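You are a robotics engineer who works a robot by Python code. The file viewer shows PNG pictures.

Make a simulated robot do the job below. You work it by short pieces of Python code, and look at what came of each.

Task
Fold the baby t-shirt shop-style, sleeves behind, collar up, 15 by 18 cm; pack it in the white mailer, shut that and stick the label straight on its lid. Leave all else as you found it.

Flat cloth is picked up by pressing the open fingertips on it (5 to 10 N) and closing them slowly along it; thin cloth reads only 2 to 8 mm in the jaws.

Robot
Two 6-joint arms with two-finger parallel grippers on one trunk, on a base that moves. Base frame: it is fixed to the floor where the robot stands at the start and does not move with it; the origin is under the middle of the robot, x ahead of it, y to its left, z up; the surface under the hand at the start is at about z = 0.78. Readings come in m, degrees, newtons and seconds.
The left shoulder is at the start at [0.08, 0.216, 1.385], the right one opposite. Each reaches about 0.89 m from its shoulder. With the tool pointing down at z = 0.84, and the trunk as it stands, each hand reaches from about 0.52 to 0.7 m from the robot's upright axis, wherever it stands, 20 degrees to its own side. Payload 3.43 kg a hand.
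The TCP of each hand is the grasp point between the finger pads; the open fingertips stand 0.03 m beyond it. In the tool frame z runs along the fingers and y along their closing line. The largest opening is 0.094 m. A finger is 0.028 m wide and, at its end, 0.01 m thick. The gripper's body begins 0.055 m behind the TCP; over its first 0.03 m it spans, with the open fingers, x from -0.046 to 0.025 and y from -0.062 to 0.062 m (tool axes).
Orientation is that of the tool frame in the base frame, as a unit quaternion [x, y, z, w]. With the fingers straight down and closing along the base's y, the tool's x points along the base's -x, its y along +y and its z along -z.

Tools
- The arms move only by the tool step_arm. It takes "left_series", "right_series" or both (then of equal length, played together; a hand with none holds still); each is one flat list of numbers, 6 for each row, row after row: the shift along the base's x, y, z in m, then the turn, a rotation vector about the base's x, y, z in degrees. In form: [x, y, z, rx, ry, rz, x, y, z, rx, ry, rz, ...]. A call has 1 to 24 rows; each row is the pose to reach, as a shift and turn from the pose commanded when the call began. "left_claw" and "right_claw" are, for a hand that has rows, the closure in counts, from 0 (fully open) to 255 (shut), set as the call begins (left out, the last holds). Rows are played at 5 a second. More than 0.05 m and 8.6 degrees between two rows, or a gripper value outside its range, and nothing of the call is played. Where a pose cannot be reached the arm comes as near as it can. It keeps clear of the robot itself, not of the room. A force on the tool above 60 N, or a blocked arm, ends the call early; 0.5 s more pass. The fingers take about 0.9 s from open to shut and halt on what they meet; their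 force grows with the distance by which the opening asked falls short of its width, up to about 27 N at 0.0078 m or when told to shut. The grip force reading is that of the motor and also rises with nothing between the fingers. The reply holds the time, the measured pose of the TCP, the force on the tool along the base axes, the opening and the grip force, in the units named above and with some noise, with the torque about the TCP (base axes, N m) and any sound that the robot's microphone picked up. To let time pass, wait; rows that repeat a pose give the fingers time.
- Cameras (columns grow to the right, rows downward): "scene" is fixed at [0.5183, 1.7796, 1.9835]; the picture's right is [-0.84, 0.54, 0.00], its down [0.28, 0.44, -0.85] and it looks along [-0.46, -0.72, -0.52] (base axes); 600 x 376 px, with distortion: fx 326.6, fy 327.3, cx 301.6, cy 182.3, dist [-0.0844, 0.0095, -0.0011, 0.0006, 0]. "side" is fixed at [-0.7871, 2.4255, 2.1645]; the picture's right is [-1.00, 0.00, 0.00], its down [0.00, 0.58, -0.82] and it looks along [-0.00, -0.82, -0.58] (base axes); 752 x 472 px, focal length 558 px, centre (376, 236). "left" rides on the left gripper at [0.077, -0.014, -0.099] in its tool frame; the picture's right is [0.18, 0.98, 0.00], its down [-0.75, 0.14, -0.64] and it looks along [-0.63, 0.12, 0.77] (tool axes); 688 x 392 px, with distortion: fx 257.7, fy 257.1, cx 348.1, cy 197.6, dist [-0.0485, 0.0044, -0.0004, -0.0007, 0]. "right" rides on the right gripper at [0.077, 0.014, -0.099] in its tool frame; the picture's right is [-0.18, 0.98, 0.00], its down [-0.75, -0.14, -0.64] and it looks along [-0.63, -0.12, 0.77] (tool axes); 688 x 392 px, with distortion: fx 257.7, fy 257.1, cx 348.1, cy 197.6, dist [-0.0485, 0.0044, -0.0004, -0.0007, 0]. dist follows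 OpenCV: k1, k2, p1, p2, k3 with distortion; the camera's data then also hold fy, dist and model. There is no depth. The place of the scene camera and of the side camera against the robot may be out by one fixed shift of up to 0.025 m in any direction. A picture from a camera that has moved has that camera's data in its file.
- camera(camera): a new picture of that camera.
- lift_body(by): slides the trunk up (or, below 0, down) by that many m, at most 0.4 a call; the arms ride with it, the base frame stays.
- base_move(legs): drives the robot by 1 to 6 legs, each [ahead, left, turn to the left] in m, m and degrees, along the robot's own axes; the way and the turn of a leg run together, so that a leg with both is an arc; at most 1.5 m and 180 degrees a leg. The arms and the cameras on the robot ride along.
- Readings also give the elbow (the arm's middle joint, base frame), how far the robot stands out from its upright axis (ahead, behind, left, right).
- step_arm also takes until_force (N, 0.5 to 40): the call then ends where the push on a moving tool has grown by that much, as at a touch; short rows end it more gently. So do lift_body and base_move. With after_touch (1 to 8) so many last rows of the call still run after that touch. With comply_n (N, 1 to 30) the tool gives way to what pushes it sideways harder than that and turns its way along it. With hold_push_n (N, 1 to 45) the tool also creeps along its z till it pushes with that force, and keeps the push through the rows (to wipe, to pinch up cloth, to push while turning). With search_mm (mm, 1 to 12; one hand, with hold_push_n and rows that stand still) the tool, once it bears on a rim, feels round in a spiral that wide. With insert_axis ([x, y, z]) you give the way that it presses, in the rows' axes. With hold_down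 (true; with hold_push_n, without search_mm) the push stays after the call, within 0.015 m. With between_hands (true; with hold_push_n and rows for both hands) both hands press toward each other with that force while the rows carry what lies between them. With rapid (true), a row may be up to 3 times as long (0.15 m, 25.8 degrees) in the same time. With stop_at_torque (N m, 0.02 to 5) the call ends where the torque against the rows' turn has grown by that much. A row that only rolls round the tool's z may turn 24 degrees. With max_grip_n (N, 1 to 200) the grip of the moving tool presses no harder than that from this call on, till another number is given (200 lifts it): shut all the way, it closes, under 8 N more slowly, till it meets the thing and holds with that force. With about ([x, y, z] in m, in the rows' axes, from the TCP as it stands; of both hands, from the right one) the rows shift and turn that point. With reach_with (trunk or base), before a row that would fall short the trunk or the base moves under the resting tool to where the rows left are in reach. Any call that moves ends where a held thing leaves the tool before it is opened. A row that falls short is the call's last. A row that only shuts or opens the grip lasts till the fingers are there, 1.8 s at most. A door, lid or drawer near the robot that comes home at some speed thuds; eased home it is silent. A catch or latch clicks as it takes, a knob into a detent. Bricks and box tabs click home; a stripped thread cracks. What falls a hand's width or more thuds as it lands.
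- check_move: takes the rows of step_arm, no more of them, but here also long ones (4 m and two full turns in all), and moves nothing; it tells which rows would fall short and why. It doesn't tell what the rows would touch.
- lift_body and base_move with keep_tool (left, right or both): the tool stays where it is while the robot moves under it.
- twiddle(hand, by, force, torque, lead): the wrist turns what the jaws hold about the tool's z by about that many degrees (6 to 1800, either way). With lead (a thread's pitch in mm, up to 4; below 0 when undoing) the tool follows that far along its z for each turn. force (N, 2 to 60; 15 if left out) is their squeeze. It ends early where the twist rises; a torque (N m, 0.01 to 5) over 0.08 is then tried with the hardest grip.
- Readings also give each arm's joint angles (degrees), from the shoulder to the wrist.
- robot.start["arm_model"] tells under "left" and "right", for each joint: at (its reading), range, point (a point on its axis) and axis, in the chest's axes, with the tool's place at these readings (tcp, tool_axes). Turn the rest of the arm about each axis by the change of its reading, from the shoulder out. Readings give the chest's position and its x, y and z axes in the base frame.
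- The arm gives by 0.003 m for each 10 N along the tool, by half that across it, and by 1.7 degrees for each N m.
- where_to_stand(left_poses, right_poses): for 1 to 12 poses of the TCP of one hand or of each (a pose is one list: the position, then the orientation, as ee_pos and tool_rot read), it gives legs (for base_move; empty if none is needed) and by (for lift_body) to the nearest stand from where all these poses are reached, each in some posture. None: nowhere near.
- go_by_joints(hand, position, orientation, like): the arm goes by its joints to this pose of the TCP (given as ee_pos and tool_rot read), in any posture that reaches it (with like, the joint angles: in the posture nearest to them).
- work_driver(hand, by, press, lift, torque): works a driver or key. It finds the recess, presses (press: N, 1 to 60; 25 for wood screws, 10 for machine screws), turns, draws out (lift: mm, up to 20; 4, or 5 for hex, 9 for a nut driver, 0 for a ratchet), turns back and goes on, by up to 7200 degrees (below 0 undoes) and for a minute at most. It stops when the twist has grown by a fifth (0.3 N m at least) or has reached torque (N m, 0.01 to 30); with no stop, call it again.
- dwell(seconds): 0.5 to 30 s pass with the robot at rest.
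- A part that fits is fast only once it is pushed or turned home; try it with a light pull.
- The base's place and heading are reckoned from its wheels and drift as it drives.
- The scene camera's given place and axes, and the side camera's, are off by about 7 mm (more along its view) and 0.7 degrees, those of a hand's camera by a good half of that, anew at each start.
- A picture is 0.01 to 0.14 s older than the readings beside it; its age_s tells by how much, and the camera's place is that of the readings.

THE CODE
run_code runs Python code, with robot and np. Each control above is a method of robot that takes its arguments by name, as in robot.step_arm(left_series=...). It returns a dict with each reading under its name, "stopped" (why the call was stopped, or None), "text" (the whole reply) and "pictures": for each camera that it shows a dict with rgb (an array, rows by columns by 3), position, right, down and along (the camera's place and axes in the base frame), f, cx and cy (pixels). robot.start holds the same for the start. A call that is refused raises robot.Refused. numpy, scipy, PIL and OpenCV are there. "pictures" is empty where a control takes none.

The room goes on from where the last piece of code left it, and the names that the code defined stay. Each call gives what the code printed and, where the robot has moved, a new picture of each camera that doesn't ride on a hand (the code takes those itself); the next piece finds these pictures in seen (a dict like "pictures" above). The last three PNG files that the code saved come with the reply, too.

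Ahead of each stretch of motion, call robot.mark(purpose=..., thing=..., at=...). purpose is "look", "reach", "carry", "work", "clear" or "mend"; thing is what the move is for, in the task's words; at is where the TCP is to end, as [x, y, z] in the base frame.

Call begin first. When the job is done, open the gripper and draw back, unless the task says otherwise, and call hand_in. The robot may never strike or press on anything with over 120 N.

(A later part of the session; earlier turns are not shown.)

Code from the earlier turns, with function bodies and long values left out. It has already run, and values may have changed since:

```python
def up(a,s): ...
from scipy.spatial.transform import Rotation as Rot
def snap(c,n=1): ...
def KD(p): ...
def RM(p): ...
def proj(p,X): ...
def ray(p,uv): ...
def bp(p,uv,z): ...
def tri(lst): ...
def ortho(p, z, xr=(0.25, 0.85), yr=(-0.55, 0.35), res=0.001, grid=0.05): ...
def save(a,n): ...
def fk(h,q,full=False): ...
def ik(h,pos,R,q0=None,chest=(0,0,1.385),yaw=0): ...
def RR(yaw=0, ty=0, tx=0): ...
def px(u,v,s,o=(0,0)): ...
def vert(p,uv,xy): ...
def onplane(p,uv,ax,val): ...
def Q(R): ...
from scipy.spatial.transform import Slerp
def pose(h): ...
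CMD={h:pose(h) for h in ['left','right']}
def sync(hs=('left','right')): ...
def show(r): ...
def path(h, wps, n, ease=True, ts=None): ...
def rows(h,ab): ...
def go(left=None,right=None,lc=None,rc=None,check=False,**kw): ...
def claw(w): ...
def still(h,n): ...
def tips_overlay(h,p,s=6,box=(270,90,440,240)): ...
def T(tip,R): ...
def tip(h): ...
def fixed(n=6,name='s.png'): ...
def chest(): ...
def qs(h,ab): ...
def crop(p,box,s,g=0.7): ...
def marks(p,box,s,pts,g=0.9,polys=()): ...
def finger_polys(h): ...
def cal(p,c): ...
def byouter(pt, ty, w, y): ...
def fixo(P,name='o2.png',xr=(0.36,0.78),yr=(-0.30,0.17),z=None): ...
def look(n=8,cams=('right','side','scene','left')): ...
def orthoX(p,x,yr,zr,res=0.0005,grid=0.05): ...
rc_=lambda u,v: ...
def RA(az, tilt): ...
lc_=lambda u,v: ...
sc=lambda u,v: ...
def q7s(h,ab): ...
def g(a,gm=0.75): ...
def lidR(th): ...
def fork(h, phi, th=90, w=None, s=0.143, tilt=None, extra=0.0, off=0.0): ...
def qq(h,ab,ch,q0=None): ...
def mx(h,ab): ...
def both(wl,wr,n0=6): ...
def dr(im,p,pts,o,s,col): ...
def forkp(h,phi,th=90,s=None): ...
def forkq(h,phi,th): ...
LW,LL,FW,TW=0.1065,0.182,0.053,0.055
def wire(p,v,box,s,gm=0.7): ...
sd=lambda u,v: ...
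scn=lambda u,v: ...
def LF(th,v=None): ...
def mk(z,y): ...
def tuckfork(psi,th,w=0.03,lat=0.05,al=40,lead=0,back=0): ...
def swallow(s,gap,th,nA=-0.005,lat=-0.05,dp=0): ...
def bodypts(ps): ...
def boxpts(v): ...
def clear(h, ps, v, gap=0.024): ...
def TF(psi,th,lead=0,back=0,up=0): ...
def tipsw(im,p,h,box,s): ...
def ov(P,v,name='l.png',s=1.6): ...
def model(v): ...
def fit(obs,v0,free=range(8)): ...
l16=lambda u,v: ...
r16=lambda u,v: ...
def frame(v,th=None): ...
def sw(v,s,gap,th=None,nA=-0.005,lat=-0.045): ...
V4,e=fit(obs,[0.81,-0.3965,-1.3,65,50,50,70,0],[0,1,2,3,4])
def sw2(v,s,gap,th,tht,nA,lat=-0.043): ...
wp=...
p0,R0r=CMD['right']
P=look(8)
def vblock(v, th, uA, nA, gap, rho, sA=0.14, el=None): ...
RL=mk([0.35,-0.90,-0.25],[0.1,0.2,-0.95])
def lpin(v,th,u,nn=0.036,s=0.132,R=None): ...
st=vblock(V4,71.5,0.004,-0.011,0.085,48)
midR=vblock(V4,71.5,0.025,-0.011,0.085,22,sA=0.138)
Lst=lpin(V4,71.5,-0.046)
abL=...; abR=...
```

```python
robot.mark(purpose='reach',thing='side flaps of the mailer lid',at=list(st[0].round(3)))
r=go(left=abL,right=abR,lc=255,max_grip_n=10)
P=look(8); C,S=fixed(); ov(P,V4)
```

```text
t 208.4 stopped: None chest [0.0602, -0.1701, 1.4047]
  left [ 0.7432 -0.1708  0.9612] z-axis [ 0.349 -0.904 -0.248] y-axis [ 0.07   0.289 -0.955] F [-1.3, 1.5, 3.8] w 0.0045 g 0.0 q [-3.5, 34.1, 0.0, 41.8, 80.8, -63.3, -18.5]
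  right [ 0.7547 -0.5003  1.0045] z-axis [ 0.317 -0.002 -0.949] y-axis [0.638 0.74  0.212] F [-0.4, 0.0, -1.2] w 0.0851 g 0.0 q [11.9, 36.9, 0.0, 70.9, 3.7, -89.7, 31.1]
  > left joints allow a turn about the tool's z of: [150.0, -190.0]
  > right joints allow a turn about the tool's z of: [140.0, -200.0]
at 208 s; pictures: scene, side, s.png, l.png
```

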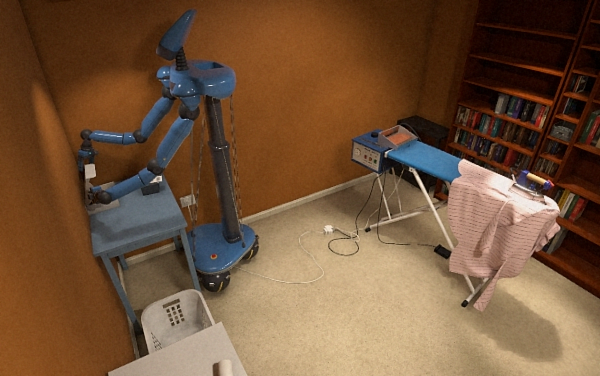

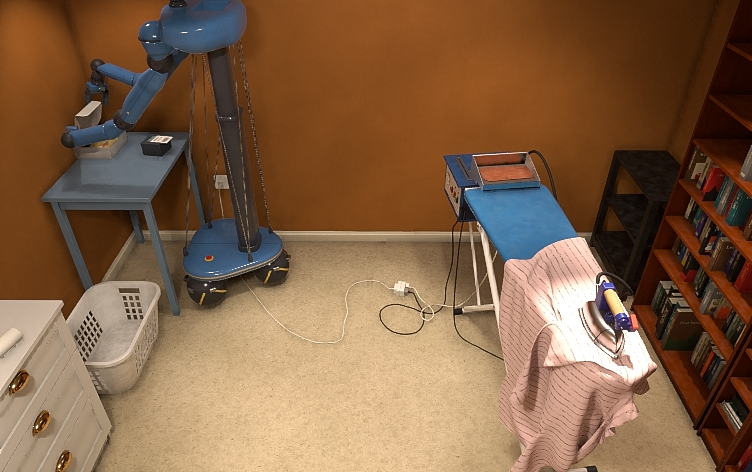

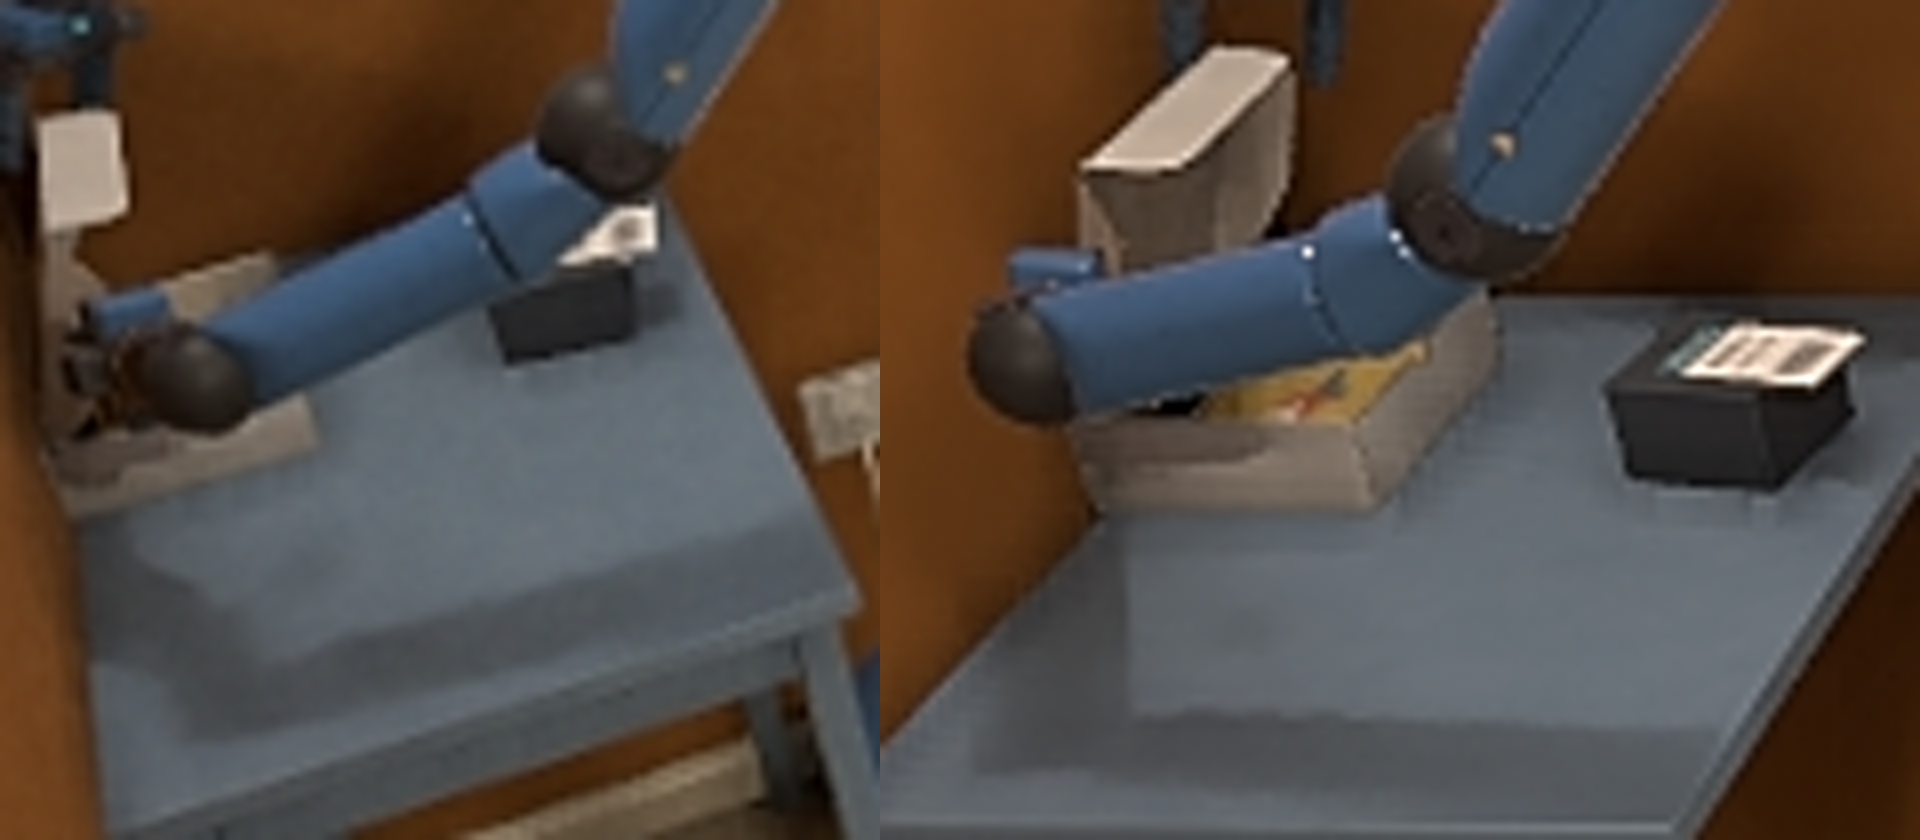

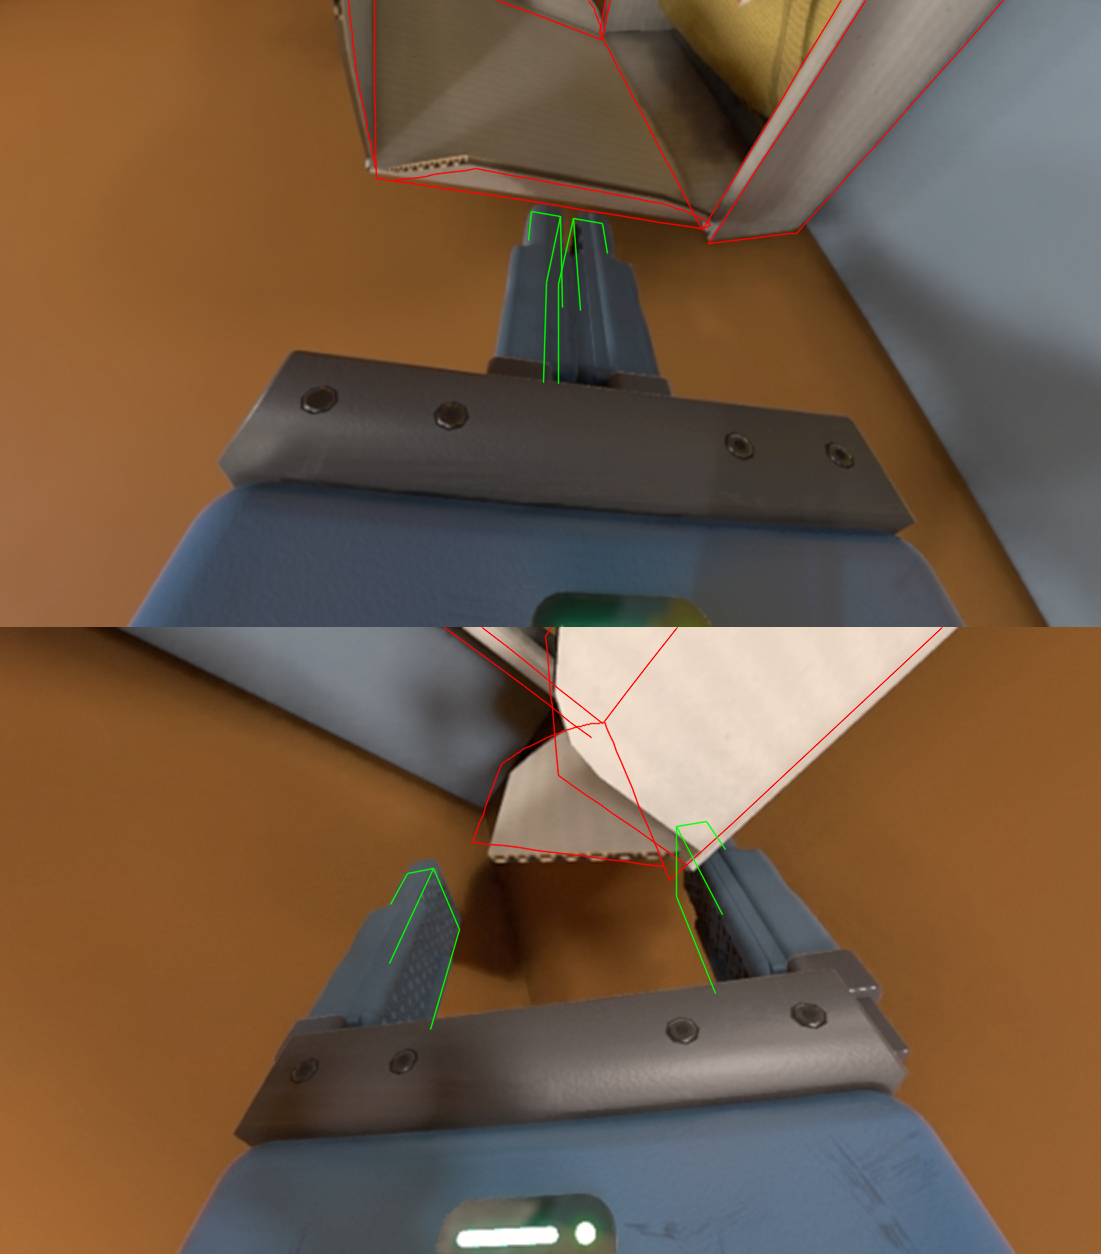

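```python
BIAS={'left':(2.5,-4.0),'right':(1.5,-4.0)}
def cb(p,h): q=dict(p); q['cx']=p['cx']+BIAS[h][0]; q['cy']=p['cy']+BIAS[h][1]; return q
def ov(P,v,name='l.png',s=1.6):
    b=(0,0,688,392); save(np.vstack([tipsw(wire(cb(P[h],h),v,b,s,0.8),cb(P[h],h),h,b,s) for h in ('left','right')]),name)
Sx=cal(snap('side',16),'side'); Cx=cal(snap('scene',16),'scene'); pl,pr=cb(P['left'],'left'),cb(P['right'],'right')
obs=[(Sx,'flb',sd(1372,510)),(Sx,'tl',sd(1082,170)),(Sx,'flo',sd(1355,427)),(Cx,'flb',scn(320,448)),
     (pr,'rt',r16(489,858)),(pr,'rl',r16(511,773)),(pr,'tr',r16(686,868)),(pl,'hr',l16(601,33)),(pl,'blo',l16(712,237)),(pl,'blb',l16(805,228)),(pl,'tl',l16(372,170)),(pl,'lt',l16(468,159))]
V5,e=fit(obs,V4,[0,1,2,3,4,5]); print(V5.round(4),e)
ov(P,V5)
```

```text
[ 0.8143 -0.3545 -0.0836 71.9211 51.658  40.7307 77.      0.    ] [1.9 1.1 1.2 0.5 0.3 0.4 0.9 4.1 1.2 0.5 1.7 2. ]
at 208 s; pictures: l.png
```

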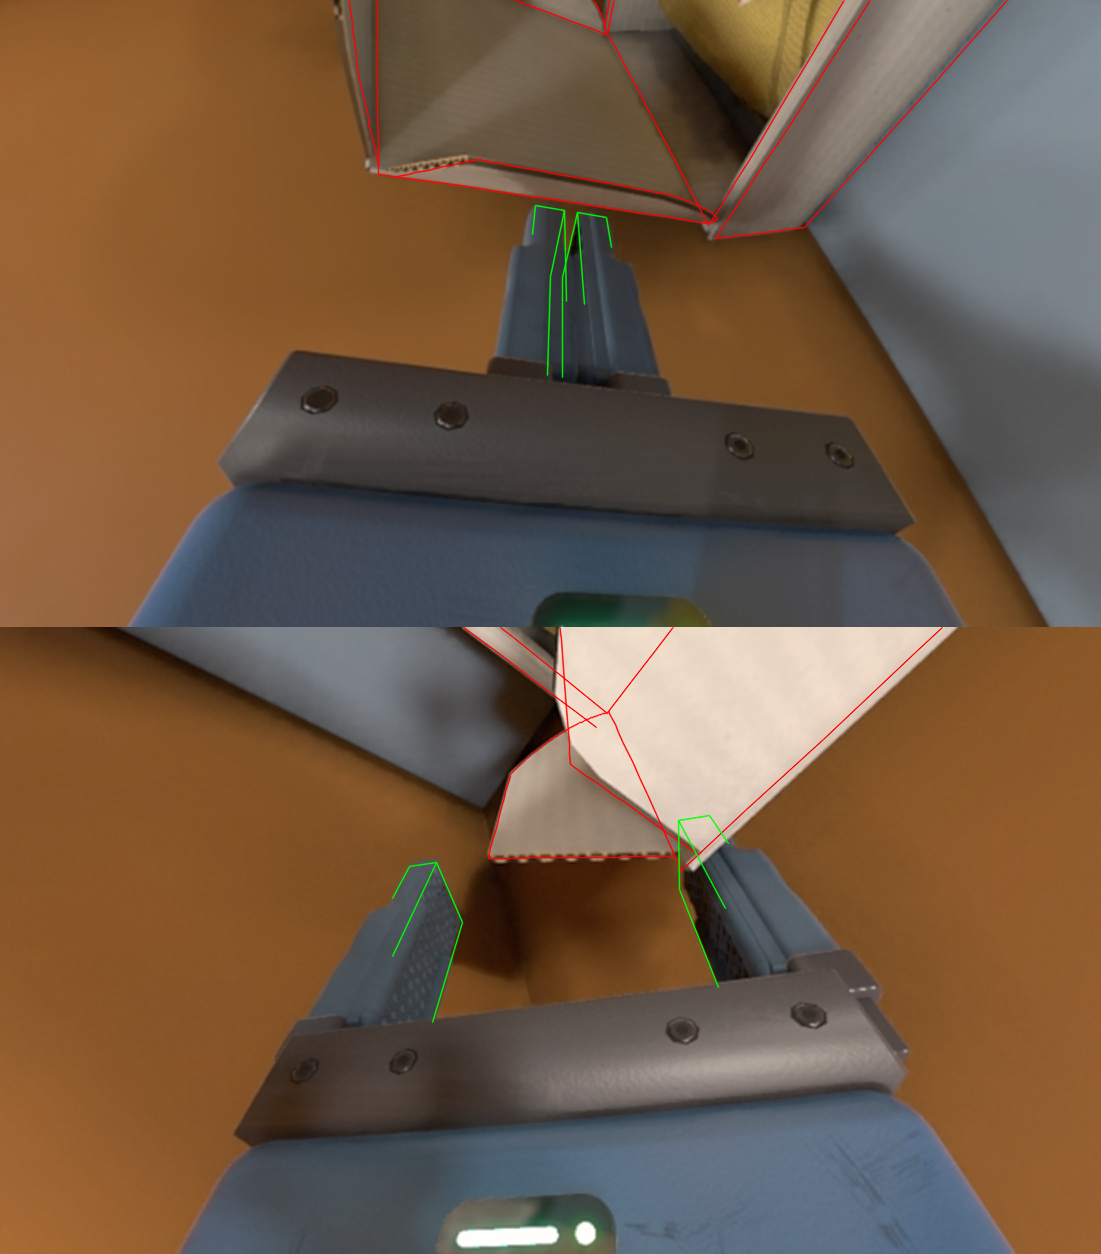

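```python
V5[5]=42; V5[2]=-0.2; V5[1]=-0.355
G=0.060
def vb(v,th,uB,nB,nA=-0.004,sA=0.14,el=None,gap=G):
    rho=np.degrees(np.arccos((nB-nA)/gap)); return vblock(v,th,uB+gap*np.sin(np.radians(rho)),nA,gap,rho,sA,el)
wr=[vb(V5,72,-0.045,0.024,nA=-0.009),vb(V5,72,-0.037,0.031,nA=-0.005),vb(V5,71.5,-0.028,0.037),vb(V5,71.2,-0.017,0.041),vb(V5,71,-0.008,0.042),vb(V5,71,0.002,0.042,nA=-0.0025)]
wl=[lpin(V5,72,-0.040,0.036),lpin(V5,72,-0.034,0.037),lpin(V5,71.5,-0.027,0.039),lpin(V5,71.2,-0.017,0.042),lpin(V5,71,-0.008,0.043),lpin(V5,71,0.002,0.043)]
ts=[0.25,0.4,0.55,0.7,0.85,1]
abR=path('right',wr,14,ease=False,ts=ts); abL=path('left',wl,14,ease=False,ts=ts)
print(mx('right',abR),mx('left',abL)); print([clear('right',x,V5,G) for x in abR[:6]])
robot.mark(purpose='work',thing='side flaps of the mailer lid (fold in)',at=list(wr[-1][0].round(3)))
r=go(left=abL,right=abR,rc=claw(G))
V5[3]=71; V5[4]=V5[5]=95
P=look(8); C,S=fixed(); ov(P,V5)
```

```text
(np.float64(0.007), np.float64(3.0)) (np.float64(0.005), np.float64(0.0))
[{'A': 8, 'B': 11, 'body': 40, 'cam': 57}, {'A': 9, 'B': 12, 'body': 40, 'cam': 57}, {'A': 10, 'B': 13, 'body': 40, 'cam': 58}, {'A': 9, 'B': 11, 'body': 40, 'cam': 58}, {'A': 8, 'B': 5, 'body': 38, 'cam': 58}, {'A': 6, 'B': 0, 'body': 37, 'cam': 58}]
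t 211.7 stopped: None chest [0.0589, -0.1705, 1.4048]
  left [ 0.7337 -0.2151  0.959 ] z-axis [ 0.357 -0.901 -0.249] y-axis [ 0.069  0.291 -0.954] F [-1.2, 6.8, 3.7] w 0.0 g 13.6 q [-8.4, 32.9, 0.0, 43.5, 81.4, -58.3, -17.1]
  right [ 0.7487 -0.4537  1.0046] z-axis [ 0.32  -0.006 -0.947] y-axis [0.711 0.662 0.236] F [-1.2, -9.3, 1.2] w 0.0626 g 6.9 q [7.1, 34.6, 0.0, 75.0, 1.9, -91.0, 41.9]
  > left joints allow a turn about the tool's z of: [150.0, -190.0]
  > right joints allow a turn about the tool's z of: [130.0, -210.0]
at 212 s; pictures: scene, side, s.png, l.png
```

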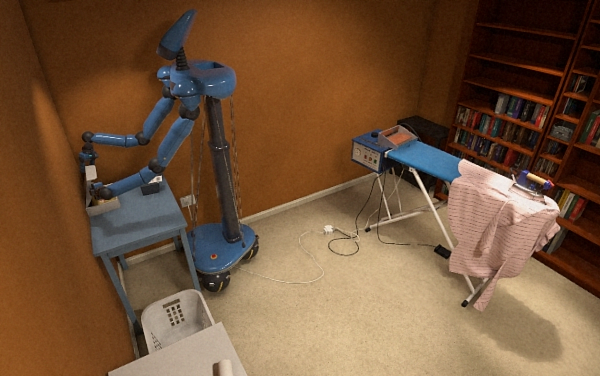

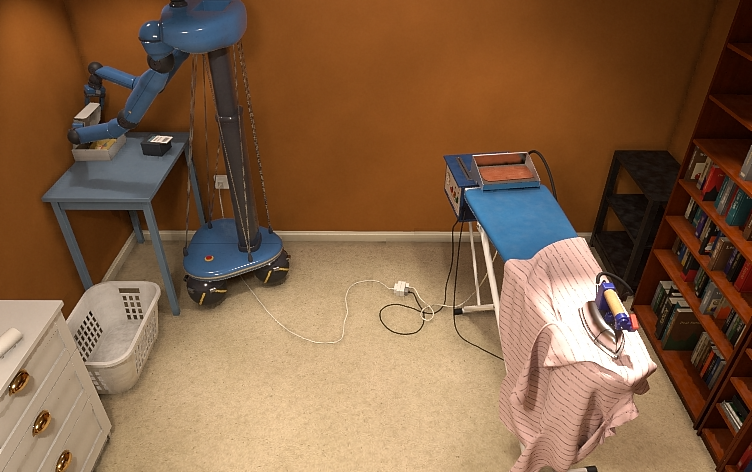

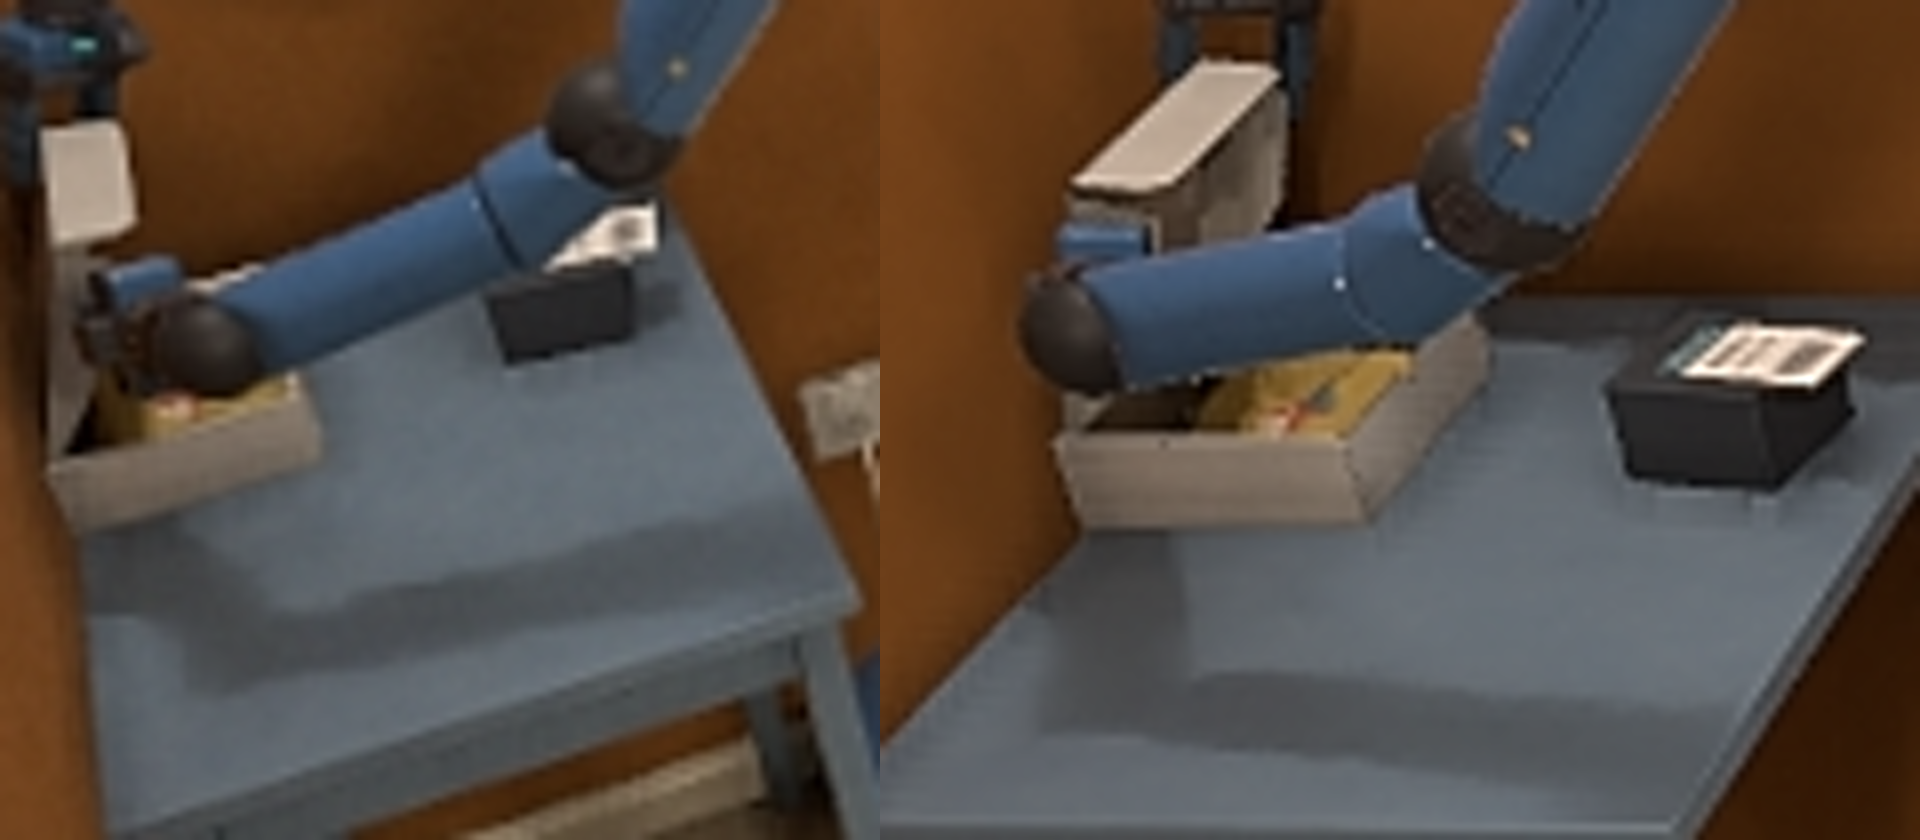

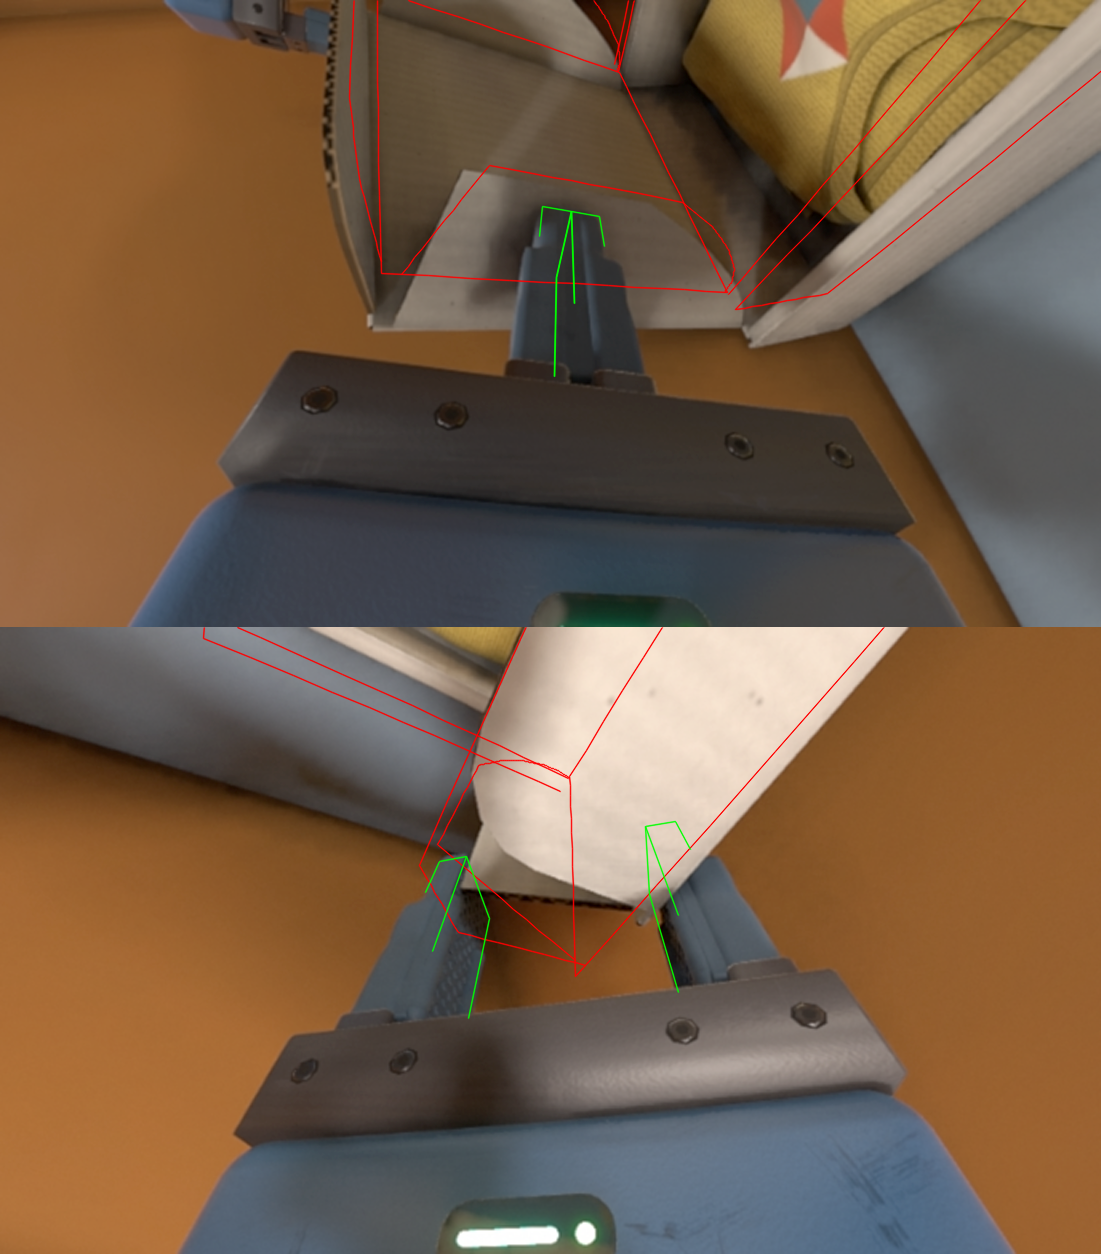

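```python
robot.mark(purpose='mend',thing='right side flap of the mailer lid',at=list(vb(V5,71,-0.034,0.024,nA=-0.007)[0].round(3)))
p0,Rr0=CMD['right']; c=-Rr0[:,1]
abR=path('right',[(p0+np.array([0,-0.020,0])+c*0.004,Rr0)],7)
abL=path('left',[lpin(V5,71,-0.018,0.040)],7)
r=go(left=abL,right=abR)
P=look(8); C,S=fixed()
V6=V5.copy(); V6[1]=-0.350; V6[4]=75; V6[5]=45; ov(P,V6)
```

```text
t 213.3 stopped: stopped in row 7 (right hand): the held thing left the tool; the commanded pose is now the measured one chest [0.0599, -0.1701, 1.4047]
  left [ 0.7364 -0.1972  0.9592] z-axis [ 0.35  -0.903 -0.248] y-axis [ 0.068  0.289 -0.955] F [-0.2, 0.3, 2.1] w 0.0 g 13.4 q [-6.4, 33.0, 0.0, 43.4, 80.9, -60.5, -17.4]
  right [ 0.7469 -0.4725  1.0022] z-axis [ 0.321  0.002 -0.947] y-axis [0.705 0.668 0.24 ] F [1.5, 1.3, -0.8] w 0.06 g 0.1 q [9.3, 34.5, 0.0, 74.7, 3.1, -90.7, 39.4]
  > left joints allow a turn about the tool's z of: [150.0, -190.0]
  > right joints allow a turn about the tool's z of: [130.0, -210.0]
  > stopped in row 7 (right hand): the held thing left the tool; the commanded pose is now the measured one
  (sync left )
  (sync right )
at 213 s; pictures: scene, side, s.png, l.png
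```

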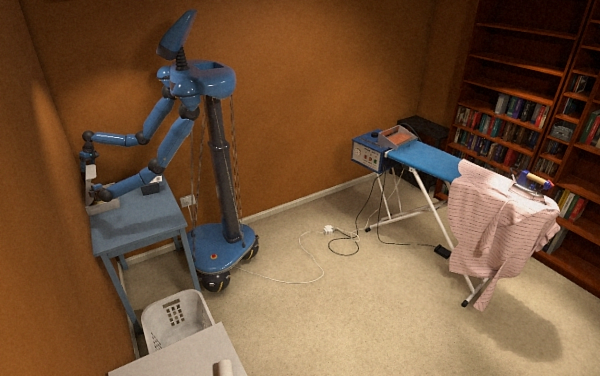

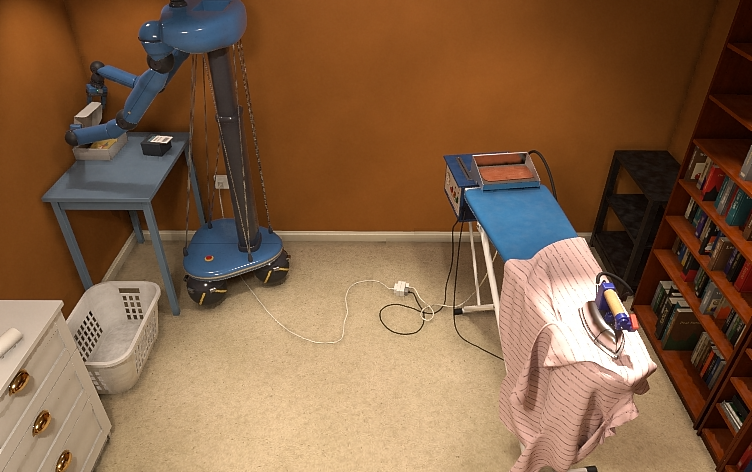

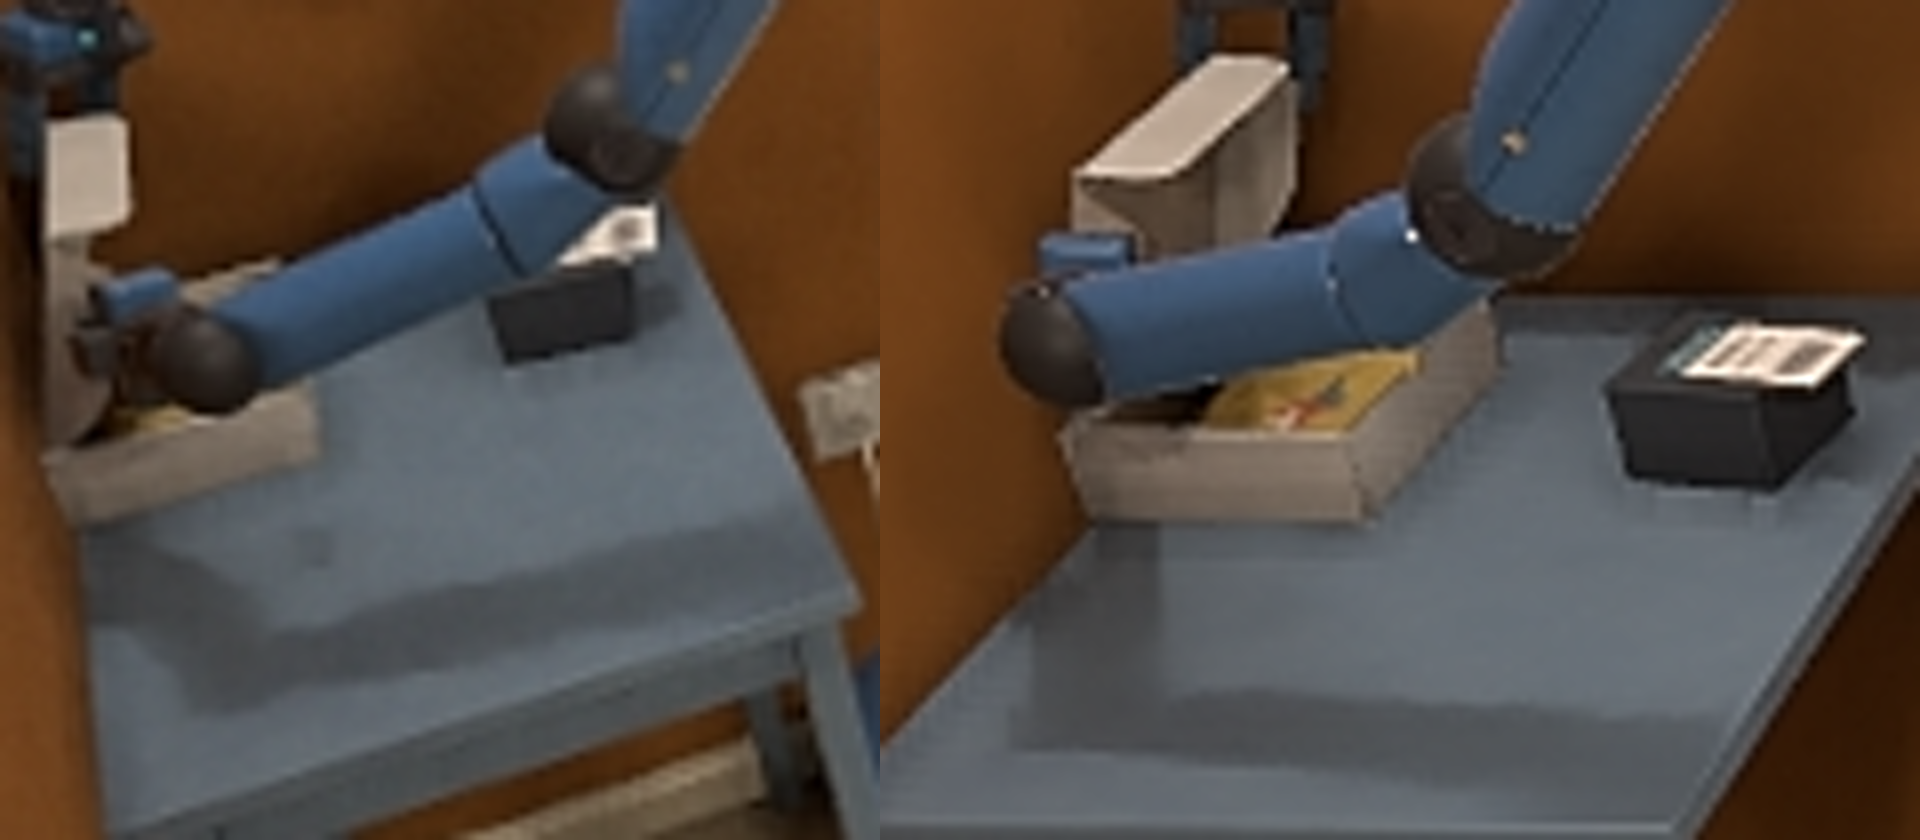

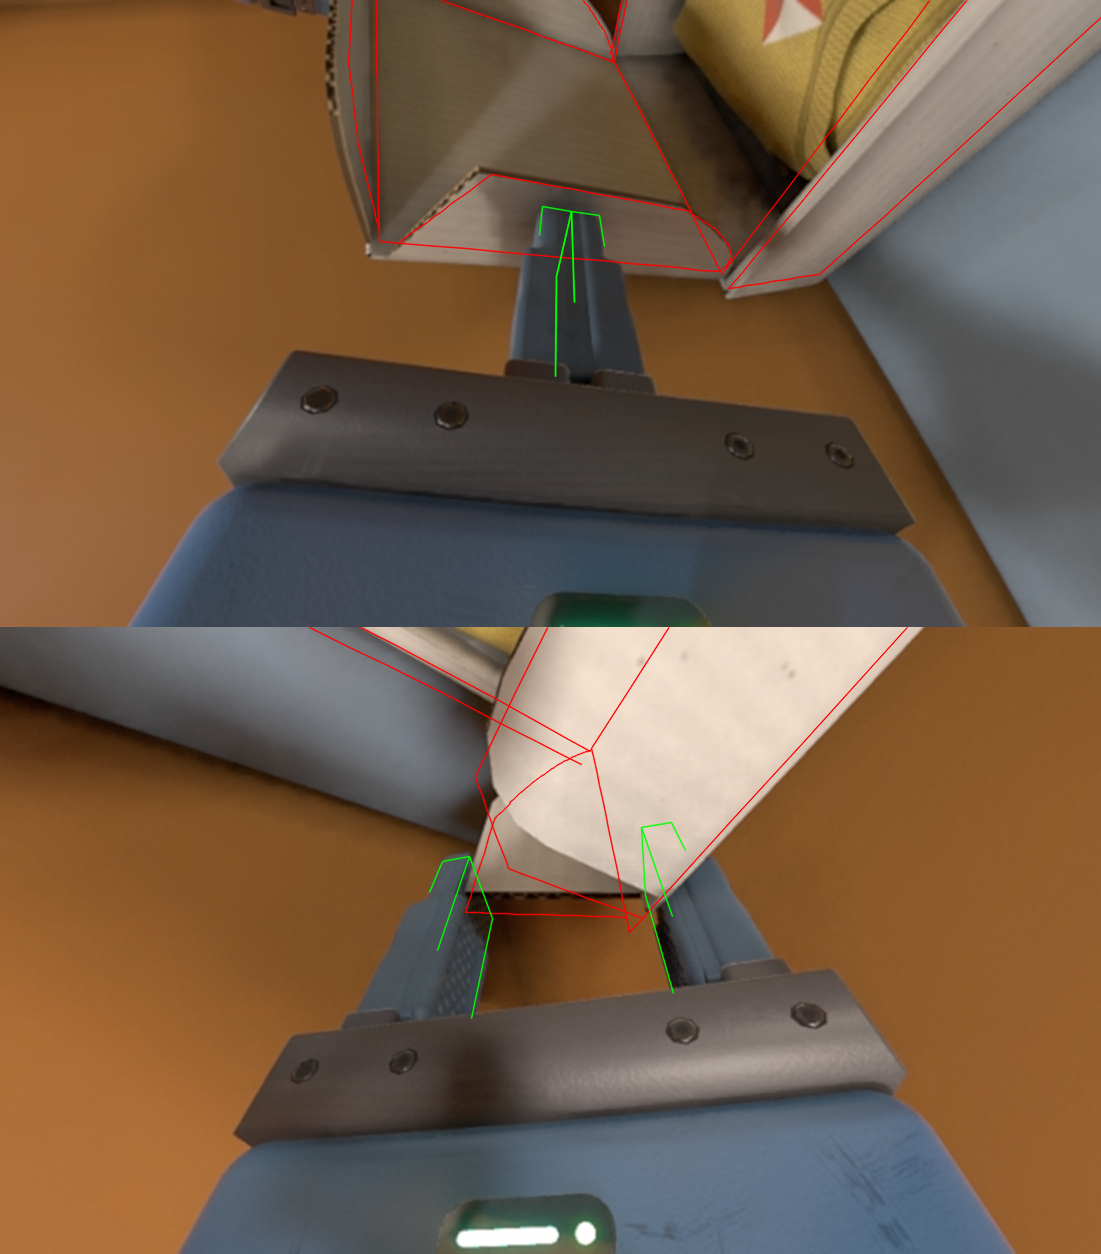

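```python
def refit(obs,v0,free):
    v,e=fit(obs,v0,free); print(v.round(4),e); return v
def inlid(v,X):
    H,e,d,n=frame(v); x=np.array(X)-H; return np.array([x@e,x@d,x@n]).round(4)
Sx=cal(snap('side',16),'side'); Cx=cal(snap('scene',16),'scene'); pl,pr=cb(P['left'],'left'),cb(P['right'],'right')
obs=[(Sx,'flb',sd(1367,520)),(Sx,'tl',sd(1073,178)),(Sx,'flo',sd(1348,436)),(Sx,'blb',sd(1085,518)),(Cx,'flb',scn(322,455)),
     (pr,'rt',r16(466,894)),(pr,'tr',r16(652,903)),(pl,'hr',l16(612,57)),(pl,'blo',l16(727,297)),(pl,'blb',l16(828,277)),(pl,'tl',l16(370,254)),(pl,'lt',l16(479,168))]
V6=refit(obs,V6,[0,1,2,3,4,5])
pos,R=pose('right')
for nm,vv in (('A corner',(0.014,0.03,0.03)),('B corner',(0.014,-0.03,0.03)),('B far',(-0.014,-0.03,0.03))): print(nm,inlid(V6,pos+R@np.array(vv))+[LW,0,0])
print('flap tip',inlid(V6,model(V6)[0]['rt'])+[LW,0,0])
pos,R=pose('left'); print('lpin',inlid(V6,pos+R@np.array([0.013,-0.007,0.03]))-[LW,0,0])
save(np.hstack([crop(P['right'],(250,110,450,250),5,0.7),tipsw(wire(pr,V6,(250,110,450,250),5),pr,'right',(250,110,450,250),5)])[:, :1990],'c.png')
```

```text
[ 0.8111 -0.3447 -1.441  72.1248 86.6557 46.404  77.      0.    ] [1.3 0.9 1.1 1.4 0.7 0.7 3.1 3.3 2.  1.8 2.1 1. ]
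A corner [ 0.0081  0.1388 -0.0029]
B corner [-0.033   0.1378  0.0408]
B far [-0.0534  0.1379  0.0216]
flap tip [-0.0365  0.156   0.0384]
lpin [0.0058 0.1304 0.0417]
at 213 s; pictures: c.png
```

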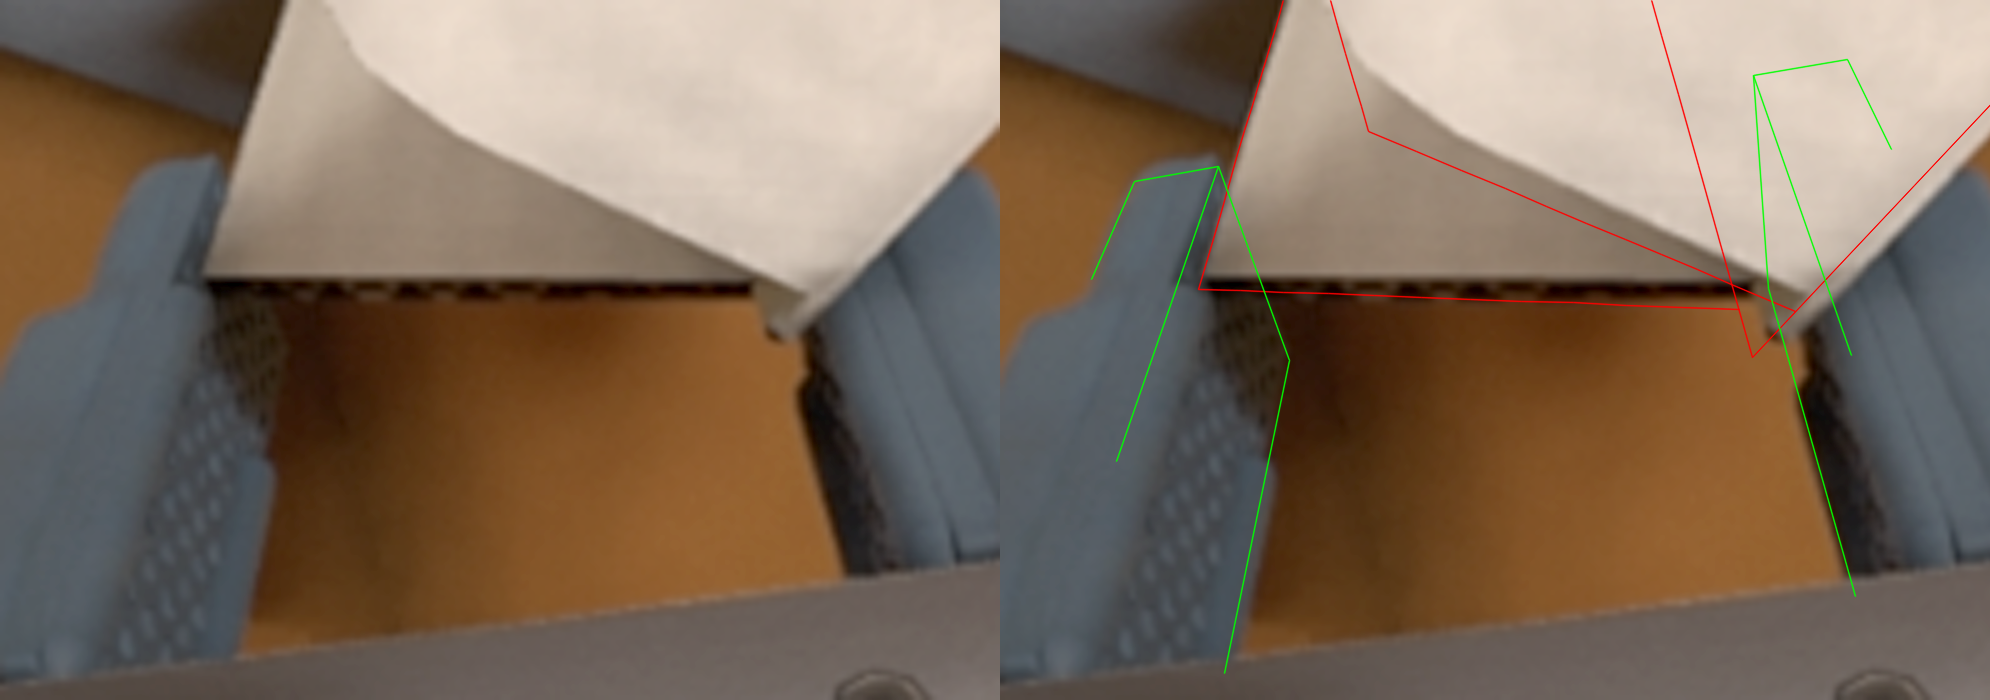

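```python
V6[0]=0.8125; V6[2]=-1.0; V6[3]=72.0
wr=[vb(V6,72,-0.040,0.044),vb(V6,72,-0.049,0.034,nA=-0.005),vb(V6,72,-0.041,0.023,nA=-0.006),vb(V6,72,-0.031,0.023,nA=-0.005)]
wl=[lpin(V6,72,-0.013,0.040),lpin(V6,72,-0.011,0.028),lpin(V6,72,-0.008,0.017),lpin(V6,72,-0.005,0.015)]
abR=path('right',wr,10,ease=False,ts=[0.2,0.45,0.75,1]); abL=path('left',wl,10,ease=False,ts=[0.2,0.45,0.75,1])
print(mx('right',abR)); print([(c_['A'],c_['B']) for c_ in (clear('right',x,V6,G) for x in abR)])
r=go(left=abL,right=abR)
P=look(8); V6[4]=82; ov(P,V6)
```

```text
(np.float64(0.007), np.float64(5.0))
[(2, 5), (6, 7), (5, 8), (6, 11), (6, 14), (7, 15), (8, 14), (6, 12), (6, 10), (8, 7)]
t 215.7 stopped: None chest [0.0598, -0.1699, 1.4047]
  left [ 0.7614 -0.1986  0.9688] z-axis [ 0.35  -0.903 -0.248] y-axis [ 0.068  0.289 -0.955] F [-2.7, 2.2, 2.7] w 0.0 g 13.2 q [-6.3, 40.3, 0.0, 31.9, 83.3, -60.1, -22.2]
  right [ 0.7608 -0.4614  1.0077] z-axis [ 0.309 -0.006 -0.951] y-axis [0.46  0.876 0.144] F [1.4, -1.3, -1.9] w 0.0598 g 0.1 q [7.8, 37.3, 0.0, 71.0, 2.1, -90.3, 21.5]
  > left joints allow a turn about the tool's z of: [150.0, -190.0]
  > right joints allow a turn about the tool's z of: [150.0, -190.0]
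at 216 s; pictures: scene, side, l.png
```

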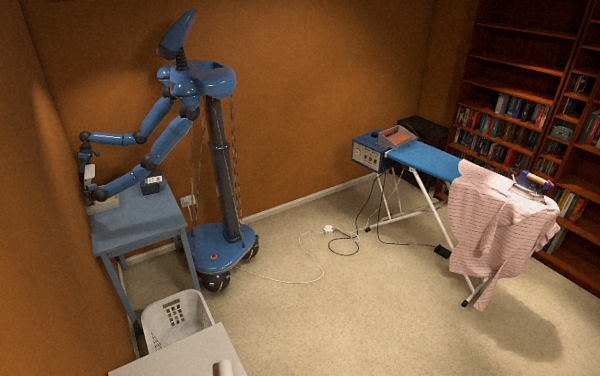

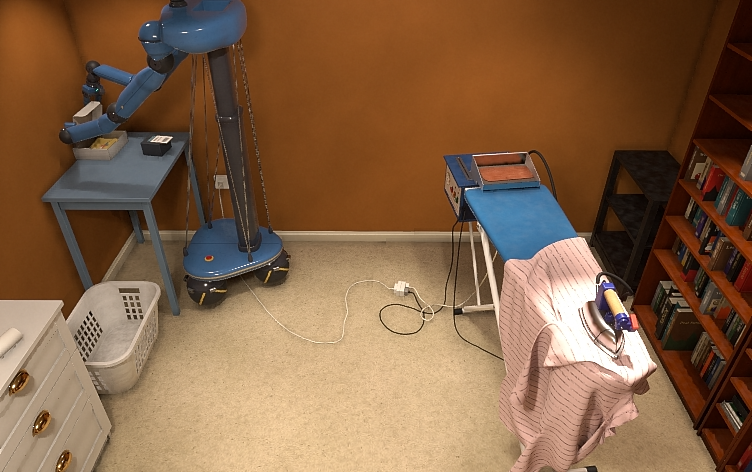

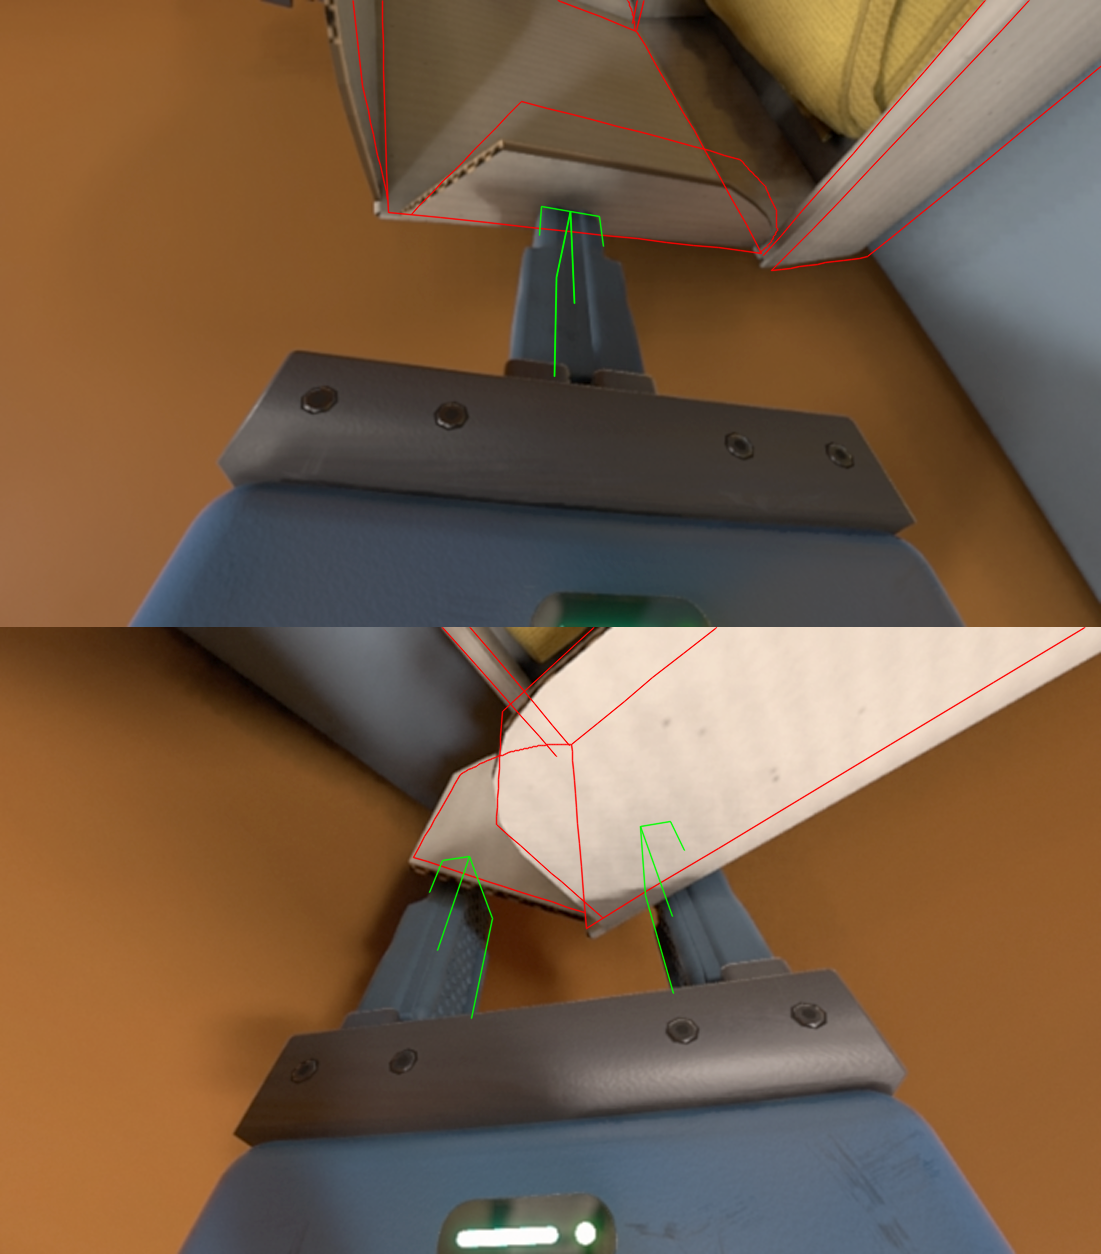

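```python
wr=[vb(V6,72,-0.027,0.027,nA=-0.005),vb(V6,71.6,-0.019,0.031,nA=-0.005),vb(V6,71.3,-0.0105,0.034,nA=-0.005),vb(V6,71,-0.0015,0.0355,nA=-0.005),vb(V6,71,0.005,0.0355,nA=-0.004)]
wl=[lpin(V6,72,-0.005,0.015),lpin(V6,71.6,-0.004,0.0155),lpin(V6,71.3,-0.003,0.016),lpin(V6,71,-0.0015,0.016),lpin(V6,71,0.0,0.016)]
ts=[0.15,0.35,0.57,0.8,1]
abR=path('right',wr,10,ease=False,ts=ts); abL=path('left',wl,10,ease=False,ts=ts)
robot.mark(purpose='work',thing='side flaps of the mailer lid (fold in)',at=list(wr[-1][0].round(3)))
r=go(left=abL,right=abR)
V6[3]=71; V6[4]=94; V6[5]=100
P=look(8); C,S=fixed(); ov(P,V6)
```

```text
t 218.0 stopped: None chest [0.0595, -0.1701, 1.4047]
  left [ 0.7578 -0.2028  0.9673] z-axis [ 0.35  -0.903 -0.248] y-axis [ 0.068  0.289 -0.955] F [-1.2, 4.0, 2.9] w 0.0 g 13.3 q [-6.7, 39.5, 0.0, 33.2, 83.2, -59.8, -21.7]
  right [ 0.7502 -0.4328  1.0045] z-axis [ 0.328 -0.004 -0.945] y-axis [0.635 0.741 0.217] F [0.4, -5.5, 0.4] w 0.0606 g 1.6 q [5.0, 34.1, 0.0, 75.7, 1.3, -90.8, 37.6]
  > left joints allow a turn about the tool's z of: [150.0, -190.0]
  > right joints allow a turn about the tool's z of: [130.0, -210.0]
at 218 s; pictures: scene, side, s.png, l.png
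```

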